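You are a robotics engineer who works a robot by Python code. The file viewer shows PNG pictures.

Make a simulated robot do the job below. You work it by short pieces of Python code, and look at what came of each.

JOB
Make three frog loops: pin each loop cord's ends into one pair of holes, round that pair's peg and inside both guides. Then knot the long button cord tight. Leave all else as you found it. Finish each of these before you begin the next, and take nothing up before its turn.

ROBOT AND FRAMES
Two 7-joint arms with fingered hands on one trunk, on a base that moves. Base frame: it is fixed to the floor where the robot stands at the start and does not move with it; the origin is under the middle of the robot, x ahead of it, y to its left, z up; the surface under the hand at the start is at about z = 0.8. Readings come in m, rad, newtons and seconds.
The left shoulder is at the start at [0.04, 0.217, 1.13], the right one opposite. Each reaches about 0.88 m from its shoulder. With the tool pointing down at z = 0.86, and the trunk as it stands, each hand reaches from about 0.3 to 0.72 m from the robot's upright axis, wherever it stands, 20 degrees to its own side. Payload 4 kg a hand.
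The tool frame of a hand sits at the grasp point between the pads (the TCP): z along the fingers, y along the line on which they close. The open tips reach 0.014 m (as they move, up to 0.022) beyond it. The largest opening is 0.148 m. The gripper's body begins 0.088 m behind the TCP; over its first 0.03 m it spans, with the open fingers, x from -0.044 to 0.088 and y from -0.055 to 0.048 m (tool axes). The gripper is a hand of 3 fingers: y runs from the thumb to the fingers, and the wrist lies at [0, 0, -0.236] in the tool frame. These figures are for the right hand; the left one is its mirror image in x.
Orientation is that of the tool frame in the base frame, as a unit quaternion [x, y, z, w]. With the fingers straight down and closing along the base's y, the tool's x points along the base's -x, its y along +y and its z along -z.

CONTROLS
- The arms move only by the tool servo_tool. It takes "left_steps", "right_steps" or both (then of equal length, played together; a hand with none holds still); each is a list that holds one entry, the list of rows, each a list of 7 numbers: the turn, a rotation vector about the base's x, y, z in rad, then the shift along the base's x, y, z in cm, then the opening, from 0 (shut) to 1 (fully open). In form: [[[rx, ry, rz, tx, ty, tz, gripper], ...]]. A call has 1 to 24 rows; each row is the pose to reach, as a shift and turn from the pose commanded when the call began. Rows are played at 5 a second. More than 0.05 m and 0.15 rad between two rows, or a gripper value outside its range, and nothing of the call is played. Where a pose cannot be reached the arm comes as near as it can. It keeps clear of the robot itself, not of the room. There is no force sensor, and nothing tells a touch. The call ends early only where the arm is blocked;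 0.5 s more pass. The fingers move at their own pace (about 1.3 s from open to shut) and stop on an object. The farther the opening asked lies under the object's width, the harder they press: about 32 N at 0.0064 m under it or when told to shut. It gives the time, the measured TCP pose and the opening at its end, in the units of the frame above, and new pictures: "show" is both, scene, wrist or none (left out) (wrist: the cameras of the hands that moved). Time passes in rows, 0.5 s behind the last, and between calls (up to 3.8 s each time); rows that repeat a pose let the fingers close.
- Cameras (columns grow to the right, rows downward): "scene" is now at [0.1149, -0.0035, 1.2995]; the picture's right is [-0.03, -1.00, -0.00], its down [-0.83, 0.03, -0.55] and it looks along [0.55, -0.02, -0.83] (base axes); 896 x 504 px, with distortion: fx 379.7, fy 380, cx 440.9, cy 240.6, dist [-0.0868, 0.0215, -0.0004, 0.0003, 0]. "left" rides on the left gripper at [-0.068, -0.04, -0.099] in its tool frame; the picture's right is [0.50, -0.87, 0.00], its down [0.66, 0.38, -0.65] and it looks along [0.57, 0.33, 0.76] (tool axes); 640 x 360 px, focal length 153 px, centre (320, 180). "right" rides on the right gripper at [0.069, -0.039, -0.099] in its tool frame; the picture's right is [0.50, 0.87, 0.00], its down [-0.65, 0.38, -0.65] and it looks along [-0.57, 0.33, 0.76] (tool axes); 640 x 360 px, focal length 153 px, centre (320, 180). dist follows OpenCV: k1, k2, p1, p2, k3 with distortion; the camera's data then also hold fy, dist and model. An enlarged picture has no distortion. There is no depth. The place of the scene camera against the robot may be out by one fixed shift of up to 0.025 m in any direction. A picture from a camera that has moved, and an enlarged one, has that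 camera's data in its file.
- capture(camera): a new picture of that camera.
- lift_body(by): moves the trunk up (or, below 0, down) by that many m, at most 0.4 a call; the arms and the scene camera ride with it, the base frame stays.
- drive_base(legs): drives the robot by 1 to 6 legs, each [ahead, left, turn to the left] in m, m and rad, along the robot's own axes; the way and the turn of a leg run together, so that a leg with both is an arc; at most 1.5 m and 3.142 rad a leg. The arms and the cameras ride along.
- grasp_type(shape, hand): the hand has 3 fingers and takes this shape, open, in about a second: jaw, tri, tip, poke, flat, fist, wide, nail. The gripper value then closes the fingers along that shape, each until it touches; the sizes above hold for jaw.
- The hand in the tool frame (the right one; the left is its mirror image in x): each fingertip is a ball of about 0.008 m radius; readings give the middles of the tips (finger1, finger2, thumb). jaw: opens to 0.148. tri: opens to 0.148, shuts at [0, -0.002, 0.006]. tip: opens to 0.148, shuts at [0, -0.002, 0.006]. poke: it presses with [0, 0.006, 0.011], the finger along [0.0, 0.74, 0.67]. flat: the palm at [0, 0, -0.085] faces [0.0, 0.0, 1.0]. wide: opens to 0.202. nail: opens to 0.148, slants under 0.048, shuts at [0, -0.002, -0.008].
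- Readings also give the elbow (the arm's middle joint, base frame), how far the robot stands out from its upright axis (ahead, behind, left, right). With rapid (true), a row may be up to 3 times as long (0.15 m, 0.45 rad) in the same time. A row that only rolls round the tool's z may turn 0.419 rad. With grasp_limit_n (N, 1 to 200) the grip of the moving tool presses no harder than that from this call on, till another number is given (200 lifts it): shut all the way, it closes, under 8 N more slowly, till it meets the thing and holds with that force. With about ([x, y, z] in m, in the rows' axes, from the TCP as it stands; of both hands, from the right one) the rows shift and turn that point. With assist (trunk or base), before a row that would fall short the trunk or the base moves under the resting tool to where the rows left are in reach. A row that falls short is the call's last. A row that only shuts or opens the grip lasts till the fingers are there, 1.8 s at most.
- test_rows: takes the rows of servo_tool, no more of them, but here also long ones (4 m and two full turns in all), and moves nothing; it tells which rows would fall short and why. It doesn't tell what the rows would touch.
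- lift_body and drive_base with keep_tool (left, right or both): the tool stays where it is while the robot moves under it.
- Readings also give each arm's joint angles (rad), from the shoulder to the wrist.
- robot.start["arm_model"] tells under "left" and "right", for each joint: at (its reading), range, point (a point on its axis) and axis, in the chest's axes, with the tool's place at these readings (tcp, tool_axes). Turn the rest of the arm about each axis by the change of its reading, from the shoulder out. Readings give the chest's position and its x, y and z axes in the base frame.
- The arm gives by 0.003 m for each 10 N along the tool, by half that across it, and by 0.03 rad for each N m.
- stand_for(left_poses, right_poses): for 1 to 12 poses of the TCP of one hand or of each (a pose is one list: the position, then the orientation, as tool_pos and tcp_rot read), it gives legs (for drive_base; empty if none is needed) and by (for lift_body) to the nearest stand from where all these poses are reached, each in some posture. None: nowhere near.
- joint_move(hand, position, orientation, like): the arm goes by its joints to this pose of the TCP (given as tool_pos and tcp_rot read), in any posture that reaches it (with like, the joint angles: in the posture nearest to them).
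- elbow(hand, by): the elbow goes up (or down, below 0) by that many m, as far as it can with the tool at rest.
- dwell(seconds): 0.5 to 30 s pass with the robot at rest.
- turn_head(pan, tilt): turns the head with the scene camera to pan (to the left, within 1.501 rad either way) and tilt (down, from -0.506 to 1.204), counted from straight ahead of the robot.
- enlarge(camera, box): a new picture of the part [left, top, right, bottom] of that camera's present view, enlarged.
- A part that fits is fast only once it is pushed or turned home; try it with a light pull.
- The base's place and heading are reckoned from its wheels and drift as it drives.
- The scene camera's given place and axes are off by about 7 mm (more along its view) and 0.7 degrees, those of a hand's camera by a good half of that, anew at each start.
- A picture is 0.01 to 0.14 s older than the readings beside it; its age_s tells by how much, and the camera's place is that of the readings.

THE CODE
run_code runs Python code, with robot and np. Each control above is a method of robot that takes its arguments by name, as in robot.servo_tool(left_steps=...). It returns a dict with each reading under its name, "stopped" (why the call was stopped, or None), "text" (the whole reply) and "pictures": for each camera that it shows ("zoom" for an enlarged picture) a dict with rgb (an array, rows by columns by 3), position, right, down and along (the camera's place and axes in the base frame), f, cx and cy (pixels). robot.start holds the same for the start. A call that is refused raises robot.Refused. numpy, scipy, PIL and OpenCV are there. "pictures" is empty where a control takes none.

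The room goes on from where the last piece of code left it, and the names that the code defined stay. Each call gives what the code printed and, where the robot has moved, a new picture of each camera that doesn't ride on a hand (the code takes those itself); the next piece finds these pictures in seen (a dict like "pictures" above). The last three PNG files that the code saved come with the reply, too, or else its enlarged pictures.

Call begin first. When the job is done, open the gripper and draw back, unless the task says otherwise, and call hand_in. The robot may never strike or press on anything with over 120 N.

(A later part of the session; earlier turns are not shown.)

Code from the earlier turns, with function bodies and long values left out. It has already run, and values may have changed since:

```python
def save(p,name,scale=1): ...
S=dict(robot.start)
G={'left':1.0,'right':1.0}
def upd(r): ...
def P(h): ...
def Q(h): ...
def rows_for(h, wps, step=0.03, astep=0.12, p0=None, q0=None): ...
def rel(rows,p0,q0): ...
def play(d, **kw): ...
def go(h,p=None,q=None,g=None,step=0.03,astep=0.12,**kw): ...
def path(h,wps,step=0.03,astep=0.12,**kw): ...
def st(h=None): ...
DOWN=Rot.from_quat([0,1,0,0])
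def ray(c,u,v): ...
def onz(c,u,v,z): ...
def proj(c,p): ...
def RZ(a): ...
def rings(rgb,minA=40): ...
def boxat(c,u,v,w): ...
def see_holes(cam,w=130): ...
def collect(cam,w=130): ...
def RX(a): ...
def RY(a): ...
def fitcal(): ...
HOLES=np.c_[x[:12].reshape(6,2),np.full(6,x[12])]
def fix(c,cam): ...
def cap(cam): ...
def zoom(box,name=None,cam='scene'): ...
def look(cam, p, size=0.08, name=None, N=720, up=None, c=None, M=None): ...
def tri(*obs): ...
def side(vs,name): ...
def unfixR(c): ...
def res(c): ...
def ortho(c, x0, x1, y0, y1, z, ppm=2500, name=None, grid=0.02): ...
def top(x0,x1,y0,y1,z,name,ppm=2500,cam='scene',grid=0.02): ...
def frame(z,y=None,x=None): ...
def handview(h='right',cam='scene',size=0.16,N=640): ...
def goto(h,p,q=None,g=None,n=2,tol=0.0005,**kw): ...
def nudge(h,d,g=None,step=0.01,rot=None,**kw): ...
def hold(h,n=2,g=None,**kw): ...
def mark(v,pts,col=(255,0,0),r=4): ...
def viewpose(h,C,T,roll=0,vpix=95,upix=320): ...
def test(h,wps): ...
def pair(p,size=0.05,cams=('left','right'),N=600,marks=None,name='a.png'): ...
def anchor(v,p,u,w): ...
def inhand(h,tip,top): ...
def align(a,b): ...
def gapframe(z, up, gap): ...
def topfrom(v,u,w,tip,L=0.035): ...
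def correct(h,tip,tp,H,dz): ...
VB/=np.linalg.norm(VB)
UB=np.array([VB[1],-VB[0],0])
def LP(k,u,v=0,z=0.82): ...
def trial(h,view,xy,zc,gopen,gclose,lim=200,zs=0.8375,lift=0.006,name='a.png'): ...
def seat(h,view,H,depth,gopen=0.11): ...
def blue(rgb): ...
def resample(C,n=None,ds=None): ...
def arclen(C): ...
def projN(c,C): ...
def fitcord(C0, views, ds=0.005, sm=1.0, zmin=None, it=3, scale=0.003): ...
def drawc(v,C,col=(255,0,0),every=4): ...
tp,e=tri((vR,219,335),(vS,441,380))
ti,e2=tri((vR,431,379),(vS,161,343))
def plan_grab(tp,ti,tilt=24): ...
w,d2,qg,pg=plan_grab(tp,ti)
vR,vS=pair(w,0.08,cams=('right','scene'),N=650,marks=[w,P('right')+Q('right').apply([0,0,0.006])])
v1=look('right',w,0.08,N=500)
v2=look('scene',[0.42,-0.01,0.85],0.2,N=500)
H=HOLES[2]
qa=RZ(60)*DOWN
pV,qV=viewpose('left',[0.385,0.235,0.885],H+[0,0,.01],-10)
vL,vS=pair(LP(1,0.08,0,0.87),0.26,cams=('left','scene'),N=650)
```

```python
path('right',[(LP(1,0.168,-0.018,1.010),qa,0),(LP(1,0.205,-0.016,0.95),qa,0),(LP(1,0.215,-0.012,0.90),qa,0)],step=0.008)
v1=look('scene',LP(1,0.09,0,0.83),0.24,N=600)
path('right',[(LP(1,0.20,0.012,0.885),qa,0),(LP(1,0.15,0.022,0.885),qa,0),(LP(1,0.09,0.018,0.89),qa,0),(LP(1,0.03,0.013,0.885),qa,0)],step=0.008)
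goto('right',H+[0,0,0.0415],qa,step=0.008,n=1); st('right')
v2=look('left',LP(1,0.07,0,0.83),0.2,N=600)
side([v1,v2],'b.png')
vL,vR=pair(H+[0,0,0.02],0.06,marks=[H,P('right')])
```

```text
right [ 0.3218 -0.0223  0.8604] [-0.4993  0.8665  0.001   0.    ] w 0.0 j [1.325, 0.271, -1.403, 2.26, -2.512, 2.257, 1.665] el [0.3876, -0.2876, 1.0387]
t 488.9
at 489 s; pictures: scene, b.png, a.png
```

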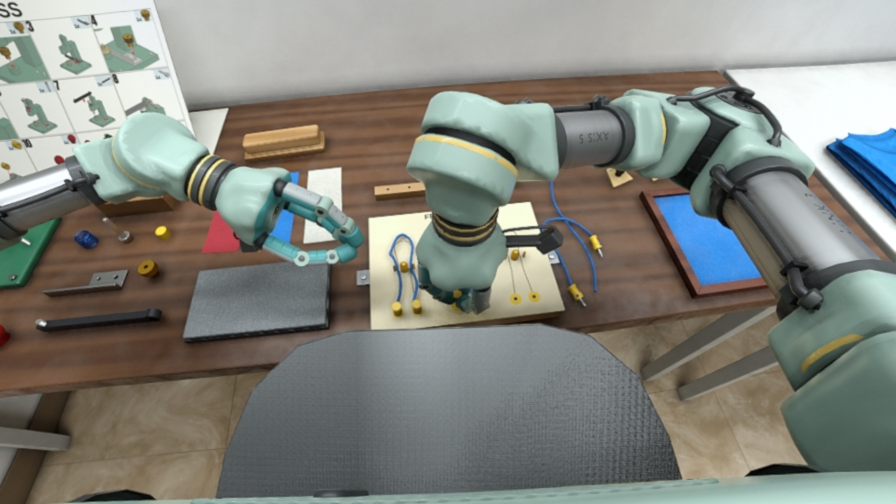

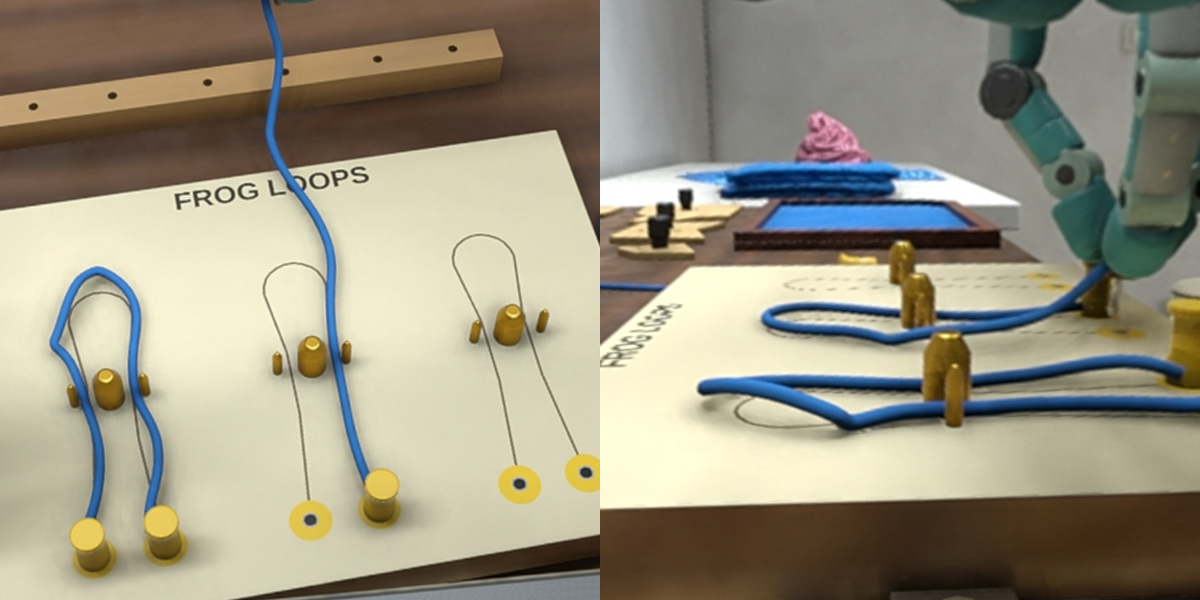

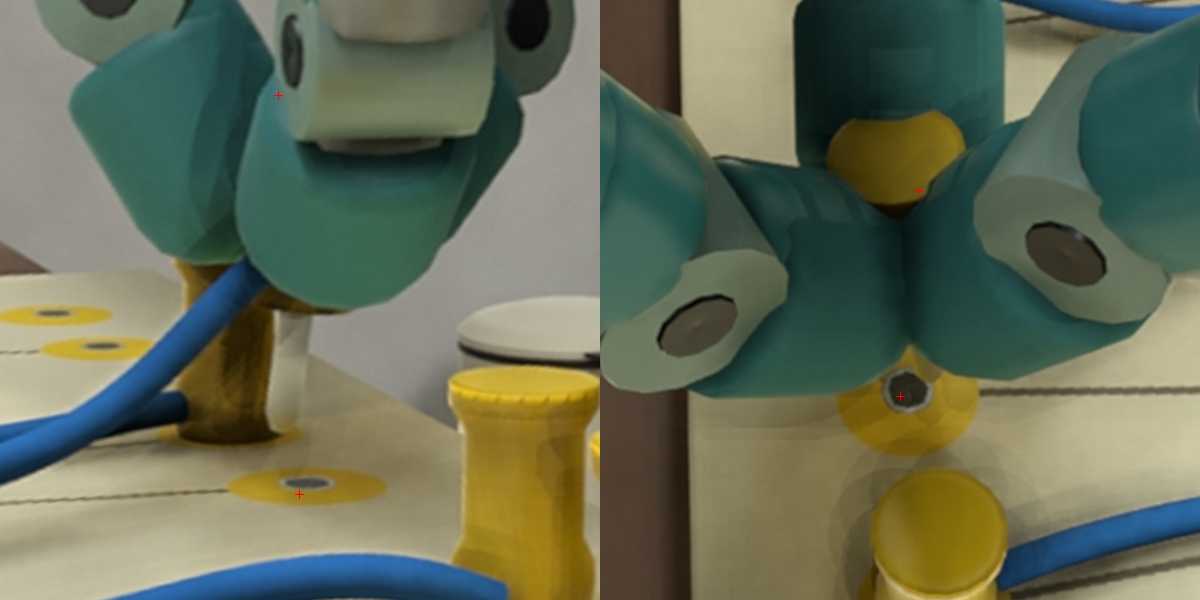

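```python
vL1,vR1=vL,vR
pV2,qV2=viewpose('left',[0.50,0.135,0.88],H+[0,0,.01],0)
print(pV2,test('left',[(pV2,qV2,0)])[:60])
go('left',pV2,qV2,0); st('left')
vL2=look('left',H+[0,0,0.02],0.06,N=600)
side([vL1,vL2],'a.png')
```

```text
[0.4051 0.0536 0.9157] every row is in reach
left fingertips at the last pose, as n
left [0.4061 0.053  0.9174] [-0.4847  0.6806 -0.054  -0.5467] w 0.0 j [1.351, 0.55, -1.539, 1.393, -1.166, 1.85, -0.175] el [0.3586, 0.3813, 1.0517]
t 490.7
at 491 s; pictures: scene, a.png
```

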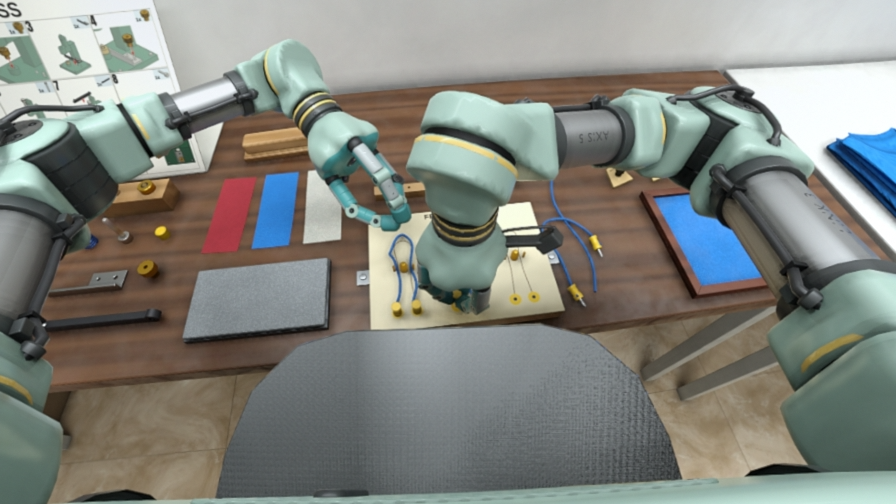

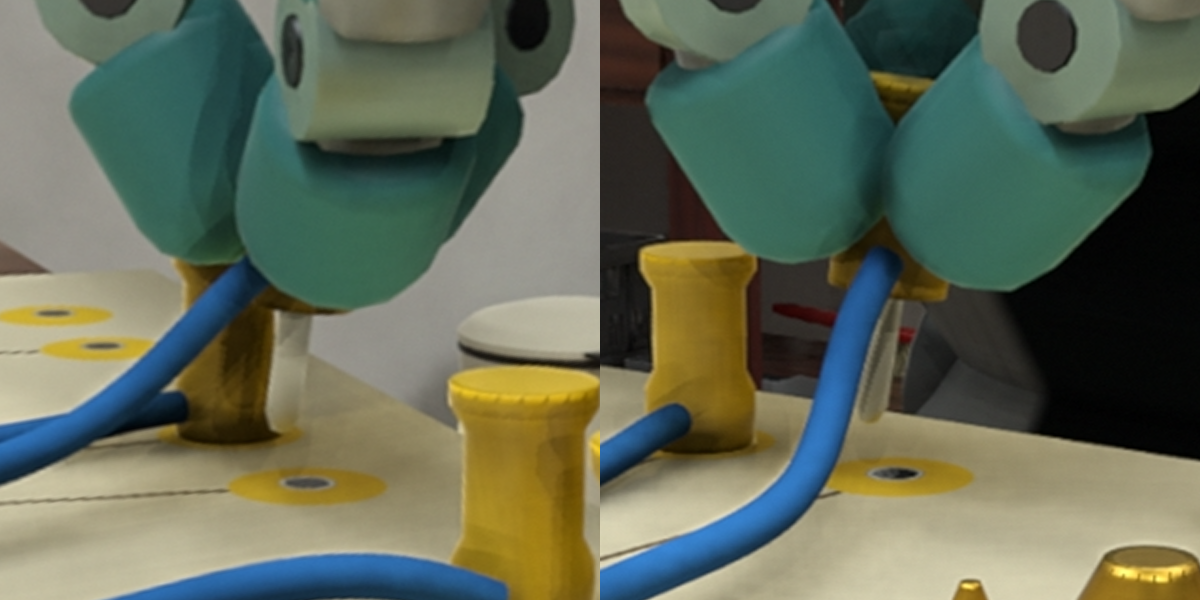

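```python
a1=anchor(vL1,H,306,482); a2=anchor(vL2,H,298,473); aR=anchor(vR1,H,307,390)
tip,e=tri((a1,284,431),(a2,270,420)); print(tip-H,e)
sb,e=tri((a1,294,310),(a2,287,297)); print(sb-tip,e,(sb-tip)/np.linalg.norm(sb-tip))
tp=topfrom(aR,296,155,tip); print((tp-tip)/0.035)
tp2,e=tri((aR,296,155),(a2,312,76)); print((tp2-tip)/np.linalg.norm(tp2-tip),e,np.linalg.norm(tp2-tip))
```

```text
[ 0.0017 -0.0022  0.0052] [0.3, 0.3]
[-0.0006  0.0018  0.0128] [0.3, 0.3] [-0.0472  0.137   0.9894]
[-0.081   0.1079  0.9909]
[-0.0783  0.0931  0.9926] [0.1, 0.1] 0.03538803160679676
at 491 s; pictures: none, as the robot has not moved
```

```python
ax=np.array([-0.075,0.105,0.992])
correct('right',tip,tip+ax*0.035,H,0.0025); st('right')
vL2,vR=pair(H+[0,0,0.02],0.06,name='b.png')
go('left',pV,qV,0)
vL1=look('left',H+[0,0,0.02],0.06,N=600)
side([vL1,vL2],'a.png')
```

```text
turn 7.4 shift [ 0.0009 -0.0015 -0.003 ]
right [ 0.3221 -0.0231  0.857 ] [-0.4987  0.8645  0.062  -0.005 ] w 0.0 j [1.246, 0.346, -1.316, 2.251, -2.454, 2.18, 1.613] el [0.3793, -0.3156, 1.0167]
t 492.3
at 494 s; pictures: scene, b.png, a.png
```

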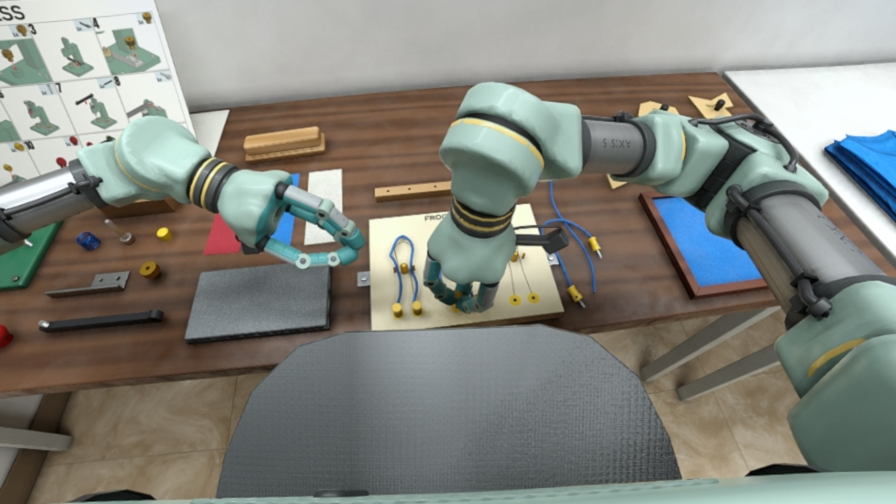

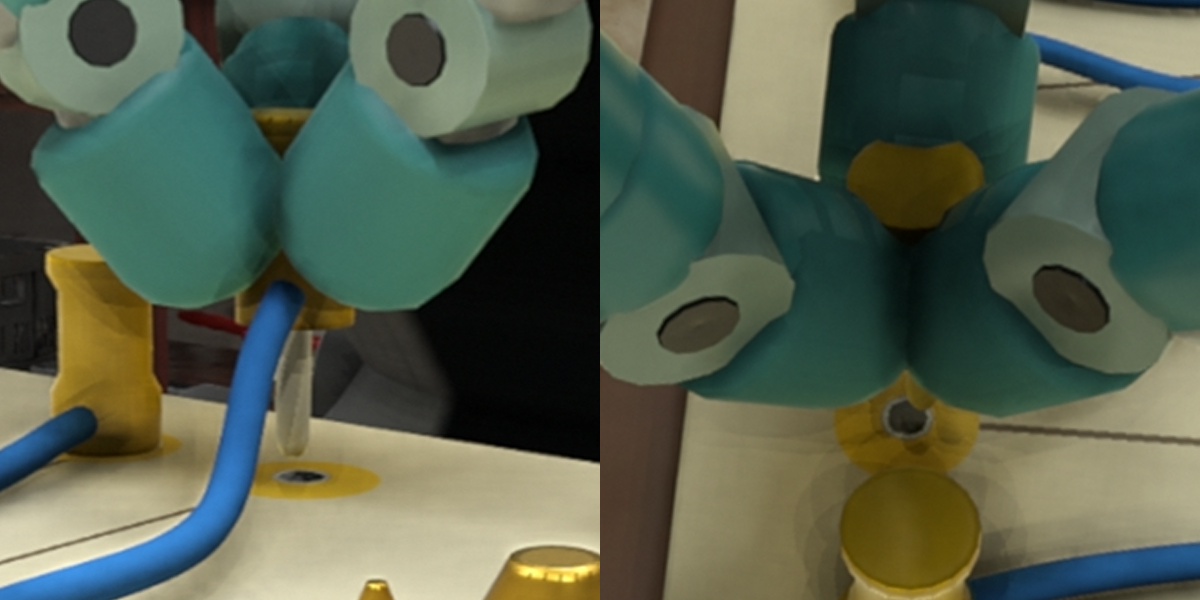

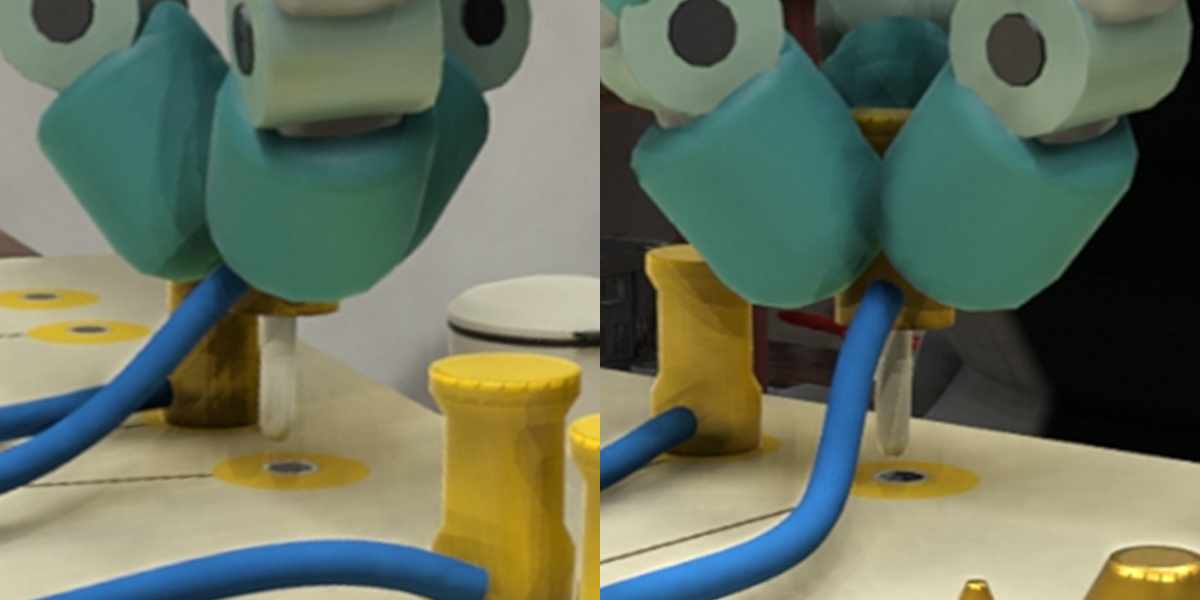

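```python
a1=anchor(vL1,H,290,467); a2=anchor(vL2,H,300,476); aR=anchor(vR,H,307,417)
tip,e=tri((a1,279,439),(a2,293,454),(aR,321,400)); d=tip-H; print(d,e)
nudge('right',[-d[0],-d[1],-0.0005])
nudge('right',[0,0,-0.0065],step=0.002); st('right')
vL,vR=pair(H+[0,0,0.02],0.06)
```

```text
[0.0014 0.0004 0.0028] [0.3, 0.2, 0.1]
right [ 0.321  -0.0237  0.8504] [-0.4992  0.8643  0.062  -0.006 ] w 0.0 j [1.225, 0.353, -1.335, 2.248, -2.471, 2.162, 1.609] el [0.3746, -0.3151, 1.0151]
t 495.9
at 496 s; pictures: scene, a.png
```

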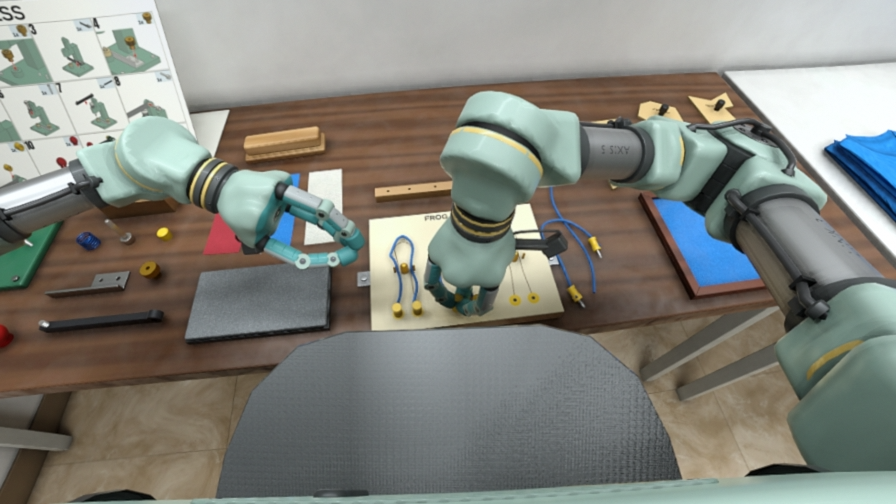

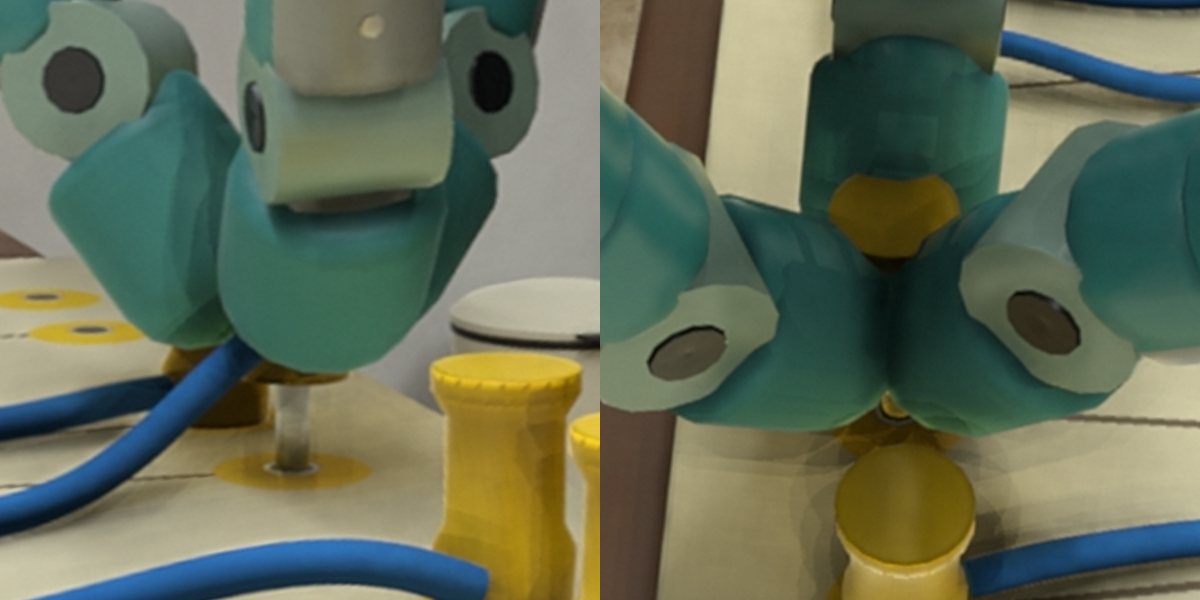

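```python
seat('right','left',H,0.0125,gopen=0.10)
go('right',[0.40,-0.2,0.97],RZ(60)*DOWN)
vL=look('left',LP(1,0.07,0,0.83),0.18,'c.png',N=900,M=450)
zS=top(0.29,0.50,-0.13,0.09,0.8235,'a.png',ppm=3800)
```

```text
0.8405 0.8408 0.8406 0.8406
at 505 s; pictures: scene, b.png, c.png, a.png
```

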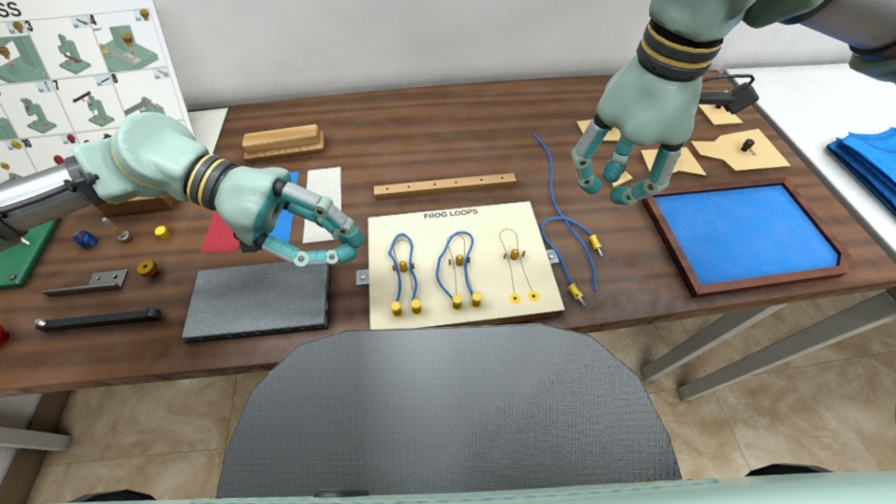

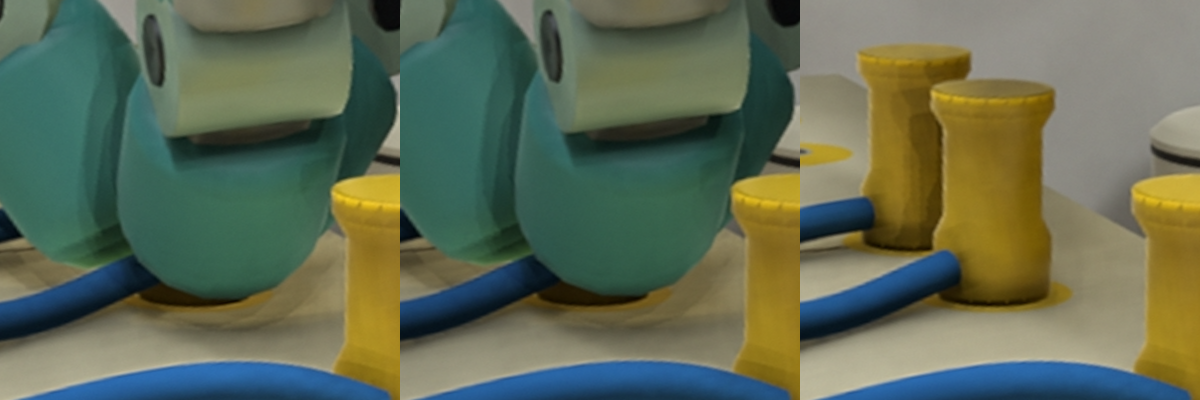

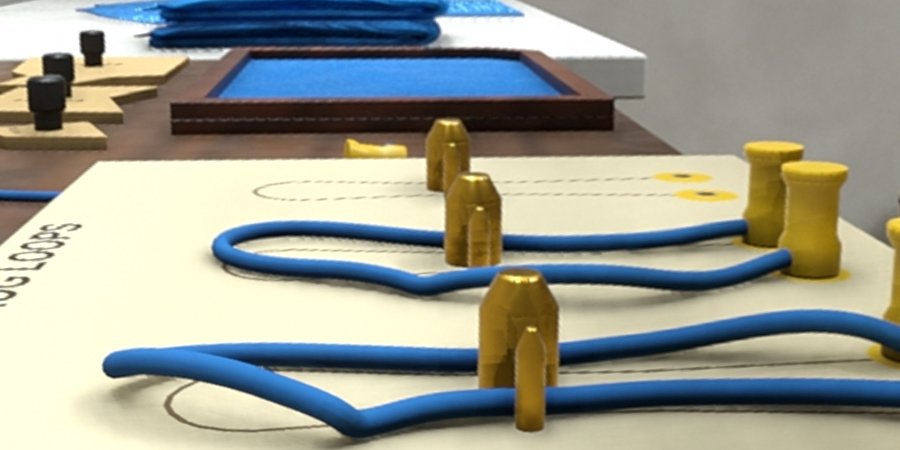

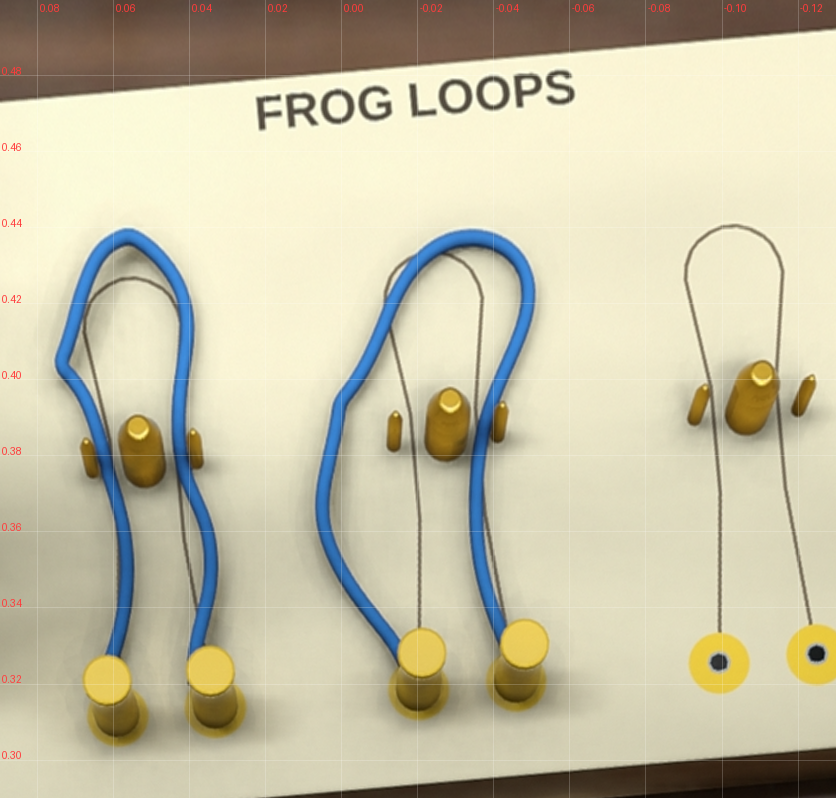

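```python
go('left',P('left')+[0.03,0,0.06])
go('left',[0.43,0.06,0.96],RZ(30)*DOWN)
upd(robot.grasp_type(shape='nail',hand='left')); G['left']=1
hold('left',4,0.08)
go('left',[0.44,-0.0255,0.90],RZ(-75)*DOWN)
goto('left',[0.4395,-0.0255,0.85],RZ(-75)*DOWN,n=1,step=0.015); st('left'); print(S['left_fingertips'])
hold('right',2,0.0)
pR,qR=viewpose('right',[0.44,-0.285,0.875],[0.42,-0.025,0.825],0)
path('right',[(pR+[0,-0.03,.06],qR,0),(pR,qR,0)]); st('right')
c0=[0.4355,-0.027,0.825]
vL,vR=pair(c0,0.10,marks=[[0.4355,-0.027,0.8235],P('left')])
```

```text
left [ 0.4398 -0.0267  0.8491] [ 0.6097  0.7926 -0.002  -0.002 ] w 0.0114 j [1.763, 0.129, -1.934, 1.742, -1.84, 1.433, -1.74] el [0.3988, 0.2358, 1.1829]
t 520.9
[[-0.0119, 0.0068, -0.0082], [0.0117, 0.007, -0.0076], [0.0002, -0.0138, -0.0083]]
right [ 0.4307 -0.1729  0.9056] [-0.4461  0.7022  0.4912  0.2581] w 0.0 j [0.635, 0.955, -0.634, 1.775, -1.386, 1.466, 0.456] el [0.1943, -0.5034, 0.9645]
t 526.2
at 526 s; pictures: scene, a.png
```

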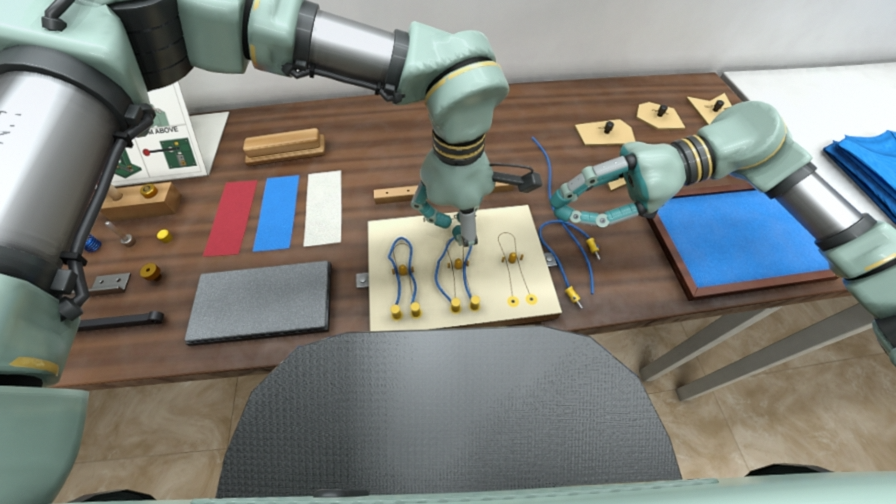

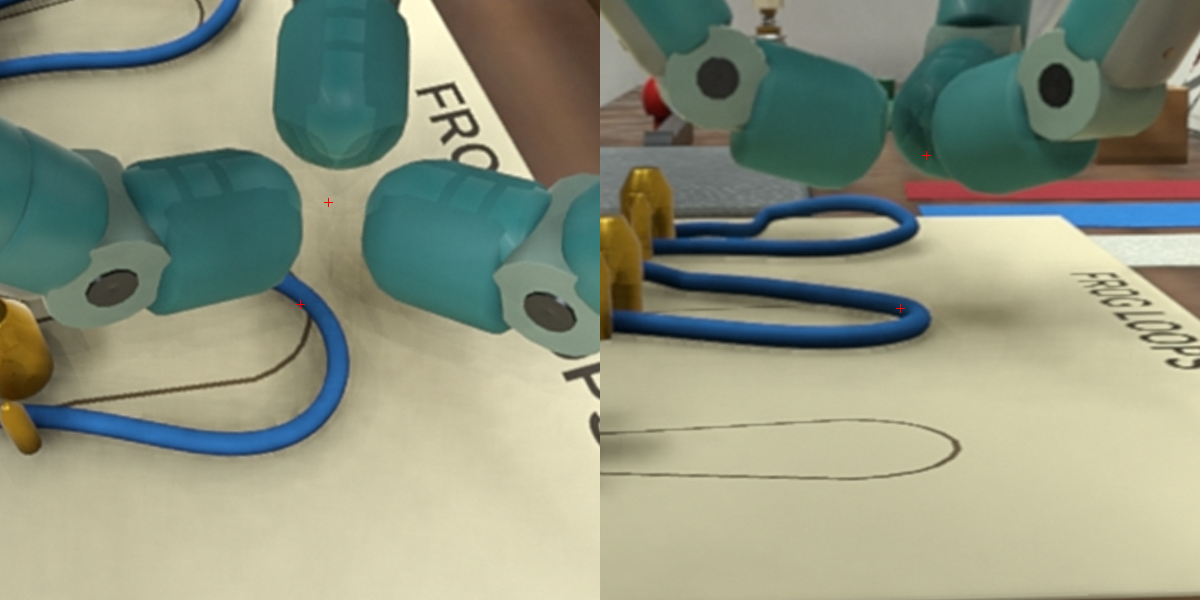

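```python
def nailpick(h,view,dxy,zc,c0,name='a.png',lim=5):
    nudge(h,[dxy[0],dxy[1],zc+0.006-P(h)[2]],step=0.005)
    nudge(h,[0,0,zc-P(h)[2]],step=0.003); st(h); vs=[look(view,c0,0.07,N=420)]
    hold(h,5,0.0,grasp_limit_n=lim); print('shut',P(h),S[h+'_fingertips']); vs.append(look(view,c0,0.07,N=420))
    nudge(h,[0,0,0.010],step=0.004); print('lift',P(h),S[h+'_fingertips']); vs.append(look(view,c0,0.07,N=420))
    side(vs,name)
nailpick('left','right',[0.0012,0.0007],0.8238,[0.43,-0.027,0.83])
```

```text
left [ 0.4412 -0.0238  0.8246] [ 0.6108  0.7918 -0.003  -0.003 ] w 0.0114 j [1.705, 0.124, -1.967, 1.721, -1.881, 1.391, -1.724] el [0.4073, 0.2347, 1.1656]
t 528.2
shut [ 0.441  -0.025   0.8253] [[-0.0047, 0.0036, -0.0059], [0.0049, 0.0023, -0.0062], [-0.0001, -0.0061, -0.0056]]
lift [ 0.4409 -0.0247  0.8336] [[-0.0047, 0.0026, -0.0069], [0.0049, 0.0023, -0.0062], [-0.0002, -0.005, -0.007]]
at 532 s; pictures: scene, a.png
```

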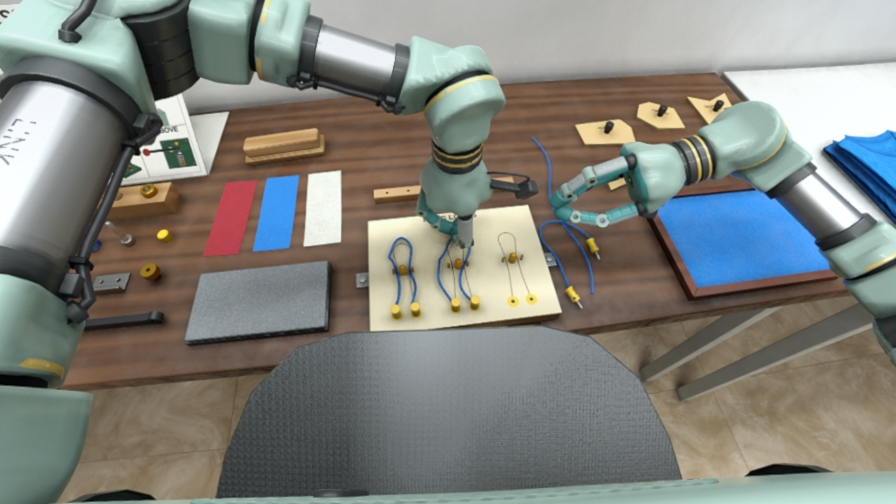

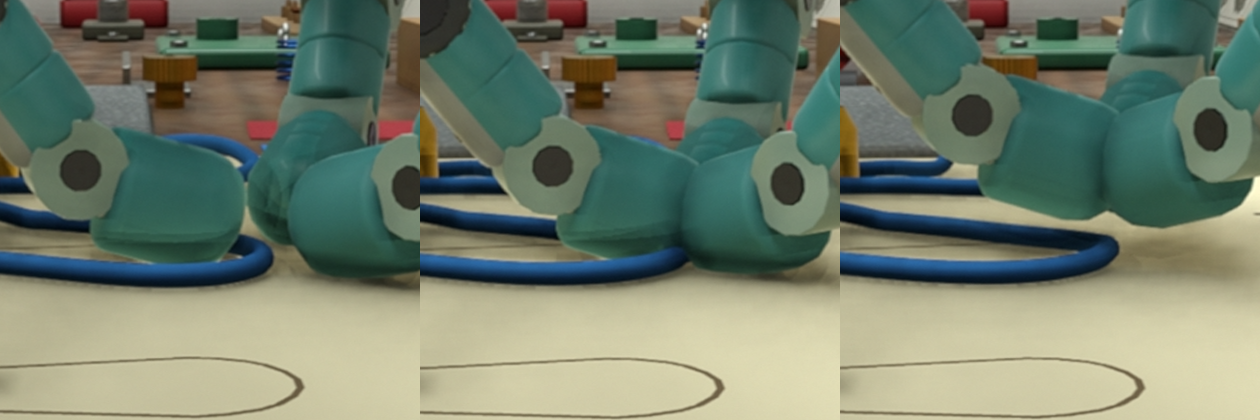

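```python
nudge('left',[0,0,0.025],step=0.01)
def rr(h): 
    t=np.array(S[h+'_fingertips']); return (np.hypot(t[:,0],t[:,1])*1000).round(1),(t[:,2]*1000).round(1)
for g in [0.04,0.03,0.022,0.016,0.01,0.005]:
    hold('left',3,0.09); hold('left',5,g,grasp_limit_n=5); print(g,S['left_grip_width'],*rr('left'))
for lim in [1,2,3]:
    hold('left',3,0.09); hold('left',8,0,grasp_limit_n=lim); print('lim',lim,S['left_grip_width'],*rr('left'))
hold('left',3,0.09)
vL,vR=pair([0.4355,-0.027,0.825],0.07,marks=[[0.441,-0.025,0.8235]])
```

```text
0.04 0.0064 [11.7  9.6 11. ] [-9.  -8.6 -7.7]
0.03 0.0038 [11.2  9.3 10.2] [-8.  -8.  -7.9]
0.022 0.004 [8.8 9.4 9.7] [-9.4 -9.4 -8.7]
0.016 0.0 [8.  8.  6.9] [-7.6 -6.8 -7.4]
0.01 0.0001 [8.2 6.4 7.9] [-8.4 -8.  -7.8]
0.005 0.0 [7.3 7.9 7. ] [-5.5 -7.1 -6.9]
lim 1 0.0 [7.6 8.1 7. ] [-6.6 -7.9 -8.5]
lim 2 0.0001 [8.4 7.5 5.4] [-8.  -6.4 -6.8]
lim 3 0.0 [6.5 7.8 7.4] [-6.7 -7.  -7.6]
at 565 s; pictures: scene, a.png
```

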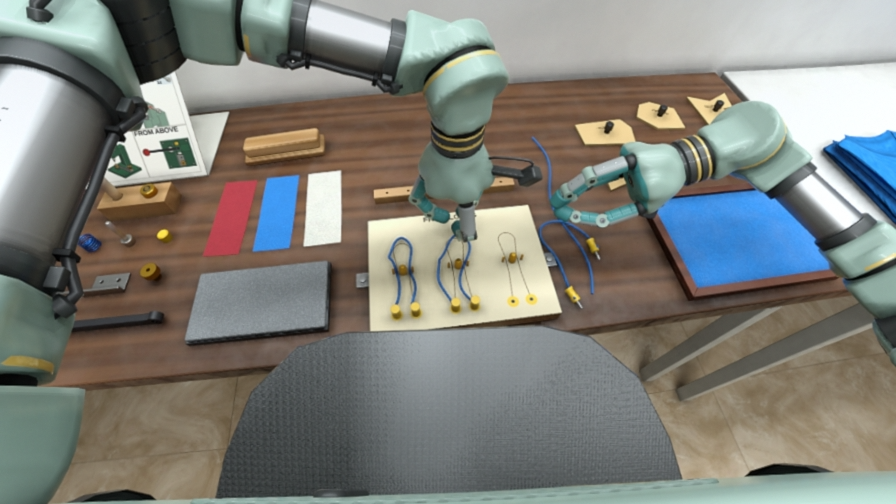

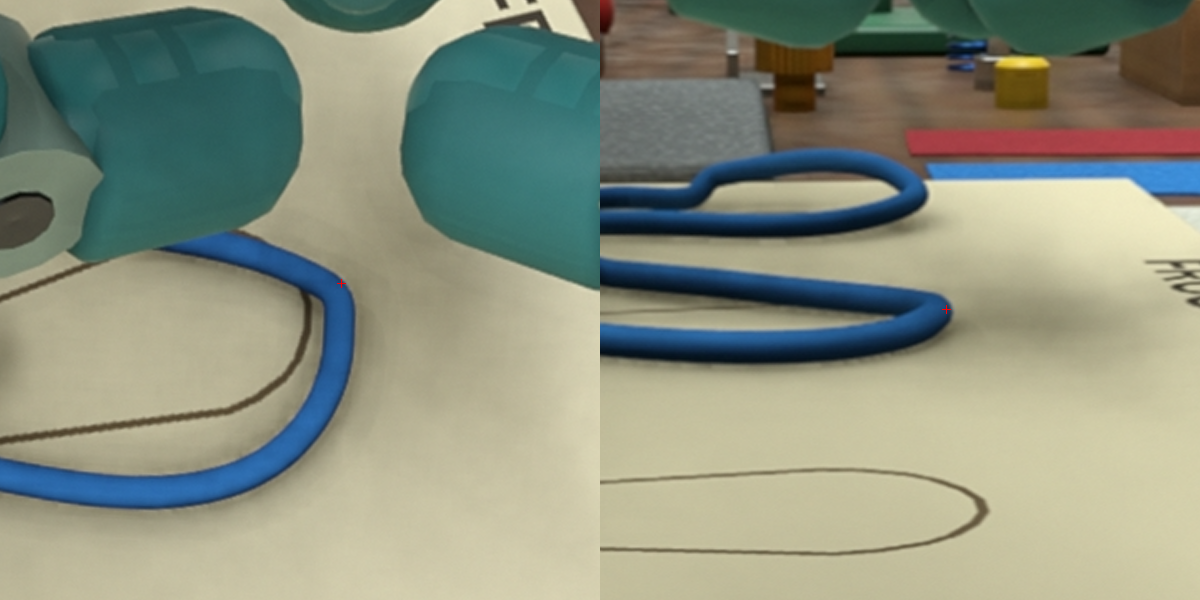

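```python
def trial2(h,view,xy,zc,gopen,gclose,lim=5,zs=0.8245,lift=0.006,name='a.png',dz=0.005):
    hold(h,2,gopen)
    goto(h,[xy[0],xy[1],zs+0.007],None,n=1,step=0.01)
    nudge(h,[0,0,zc-P(h)[2]],step=0.004); print('down',P(h),*rr(h))
    c0=np.array([xy[0],xy[1],zs+dz]); vs=[look(view,c0,0.045,N=420)]
    hold(h,5,gclose,grasp_limit_n=lim); print('shut',P(h),S[h+'_grip_width'],*rr(h)); vs.append(look(view,c0,0.045,N=420))
    nudge(h,[0,0,zs-zc+lift],step=0.002); print('lift',P(h),S[h+'_grip_width'],*rr(h)); vs.append(look(view,c0,0.045,N=420))
    side(vs,name)
trial2('left','right',[0.4405,-0.0255],0.8238,0.08,0.021)
```

```text
down [ 0.4404 -0.0267  0.8238] [13.5 14.1 13.5] [-8.  -8.5 -9.4]
shut [ 0.4403 -0.0265  0.8236] 0.0028 [9.7 9.2 9.7] [-8.1 -8.9 -7.9]
lift [ 0.4421 -0.0257  0.8289] 0.0028 [9.7 9.2 9.7] [-8.1 -8.9 -7.9]
at 571 s; pictures: scene, a.png
```

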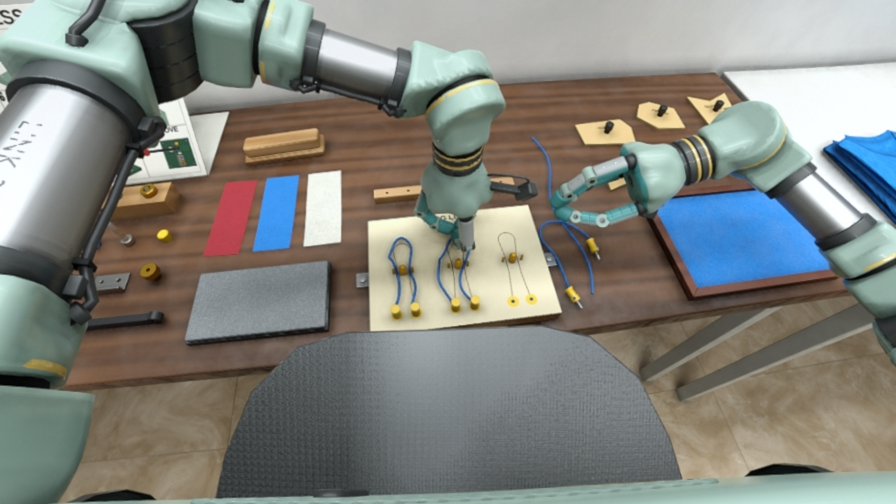

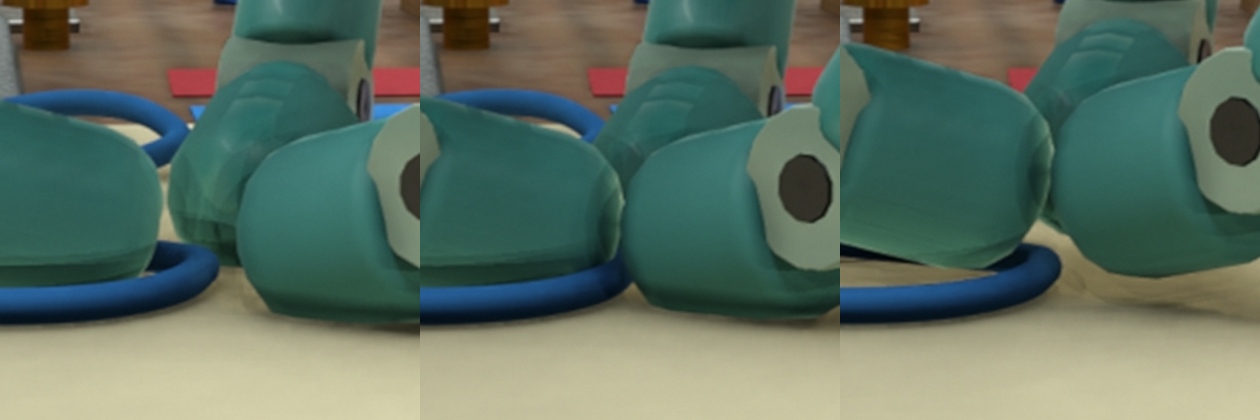

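```python
trial2('left','right',[0.4405,-0.0255],0.8205,0.08,0.0,zs=0.8235)
```

```text
down [ 0.4413 -0.0261  0.8211] [14.3 14.1 13.4] [-8.2 -8.4 -8.1]
shut [ 0.4415 -0.0245  0.8231] 0.0 [8.5 8.  8.2] [-6.6 -7.2 -7.4]
lift [ 0.4396 -0.0262  0.8299] 0.0 [7.8 8.6 7.8] [-6.8 -6.2 -5.9]
at 577 s; pictures: scene, a.png
```

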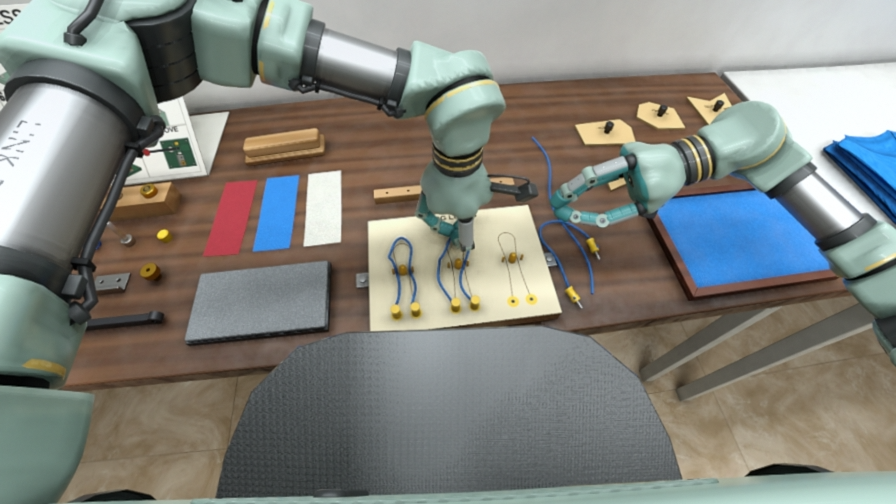

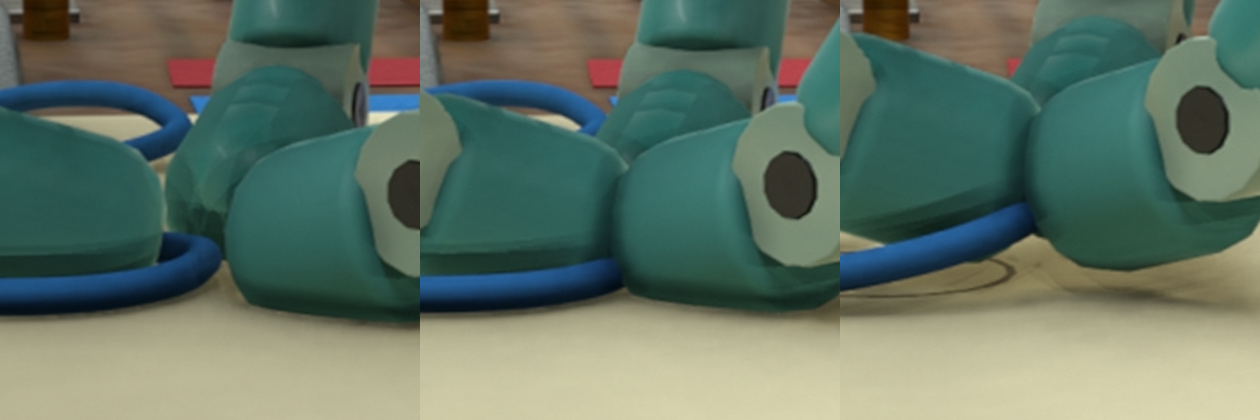

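```python
path('left',[(LP(1,0.112,-0.002,0.86),RZ(-80)*DOWN,0),(LP(1,0.108,-0.004,0.882),RZ(-85)*DOWN,0)],step=0.004); st('left'); print(*rr('left'))
vL,vS=pair(LP(1,0.06,0,0.835),0.16,cams=('left','scene'))
save(look('right',LP(1,0.06,0,0.845),0.18,N=900,M=500),'b.png')
```

```text
left [ 0.4298 -0.0279  0.8819] [ 0.6733  0.7394 -0.001  -0.001 ] w 0.0 j [1.824, 0.133, -1.92, 1.784, -1.798, 1.44, -1.887] el [0.3972, 0.2357, 1.2142]
t 580.4
[7.8 8.6 7.8] [-6.8 -6.2 -5.9]
at 580 s; pictures: scene, a.png, b.png
```

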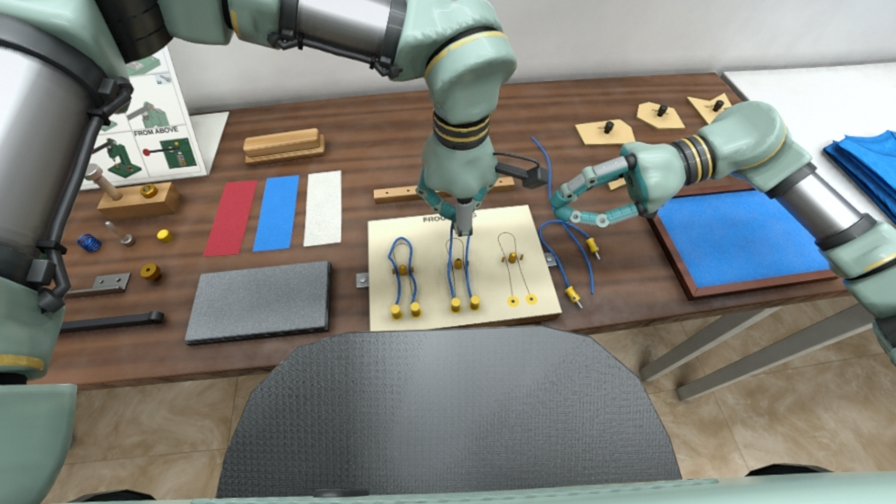

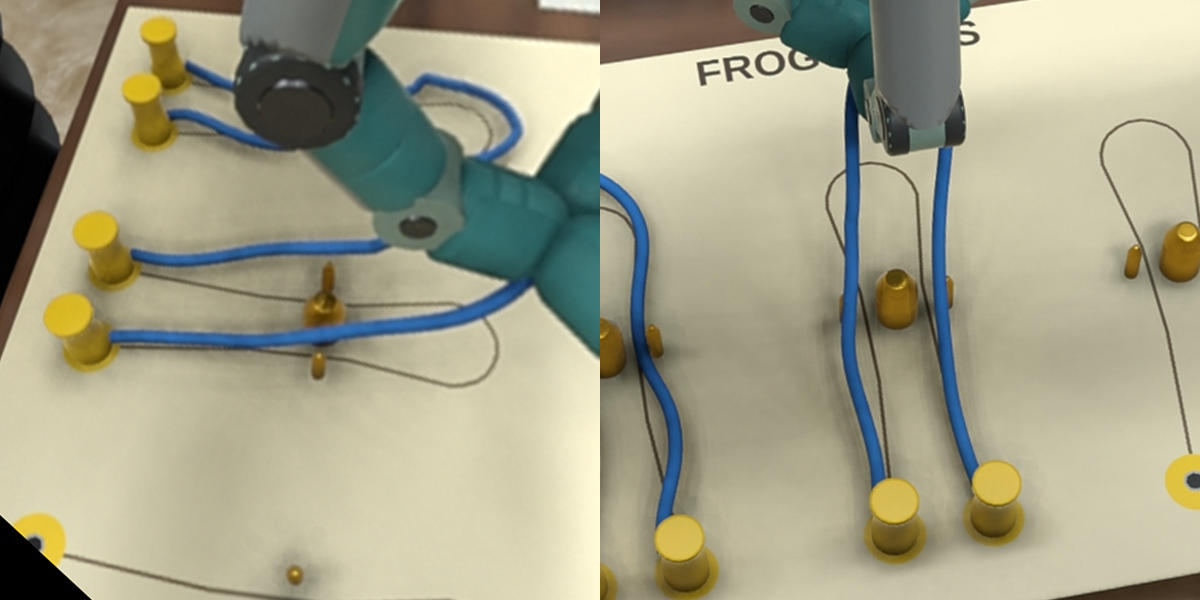

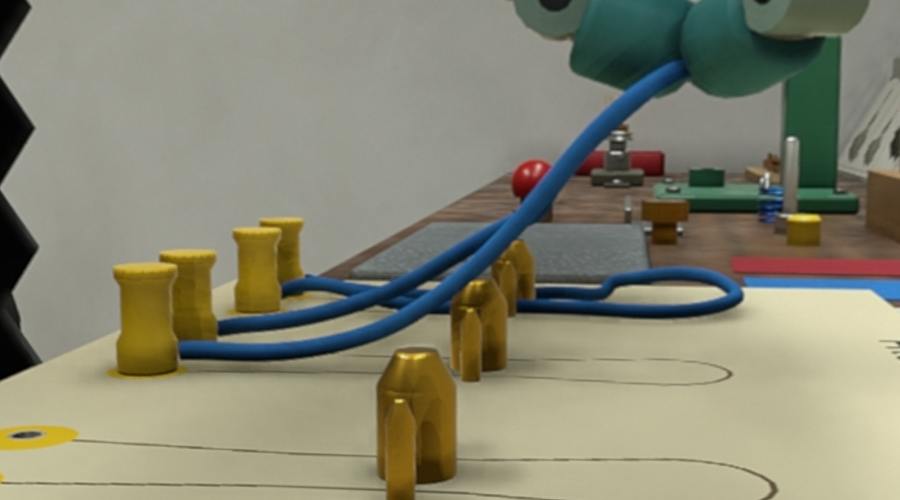

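```python
p0=P('left')
path('left',[(p0+UB*0.005+[0,0,-0.002],None,0),(p0+UB*0.011-VB*0.001+[0,0,-0.014],None,0)],step=0.002); st('left')
vL,vS=pair(LP(1,0.06,0,0.835),0.16,cams=('left','scene'))
save(look('right',LP(1,0.06,0,0.845),0.18,N=900,M=500),'b.png')
```

```text
left [ 0.4407 -0.0274  0.866 ] [0.6728 0.7398 0.     0.    ] w 0.0 j [1.796, 0.126, -1.939, 1.744, -1.808, 1.424, -1.909] el [0.3988, 0.2356, 1.1994]
t 582.8
at 583 s; pictures: scene, a.png, b.png
```

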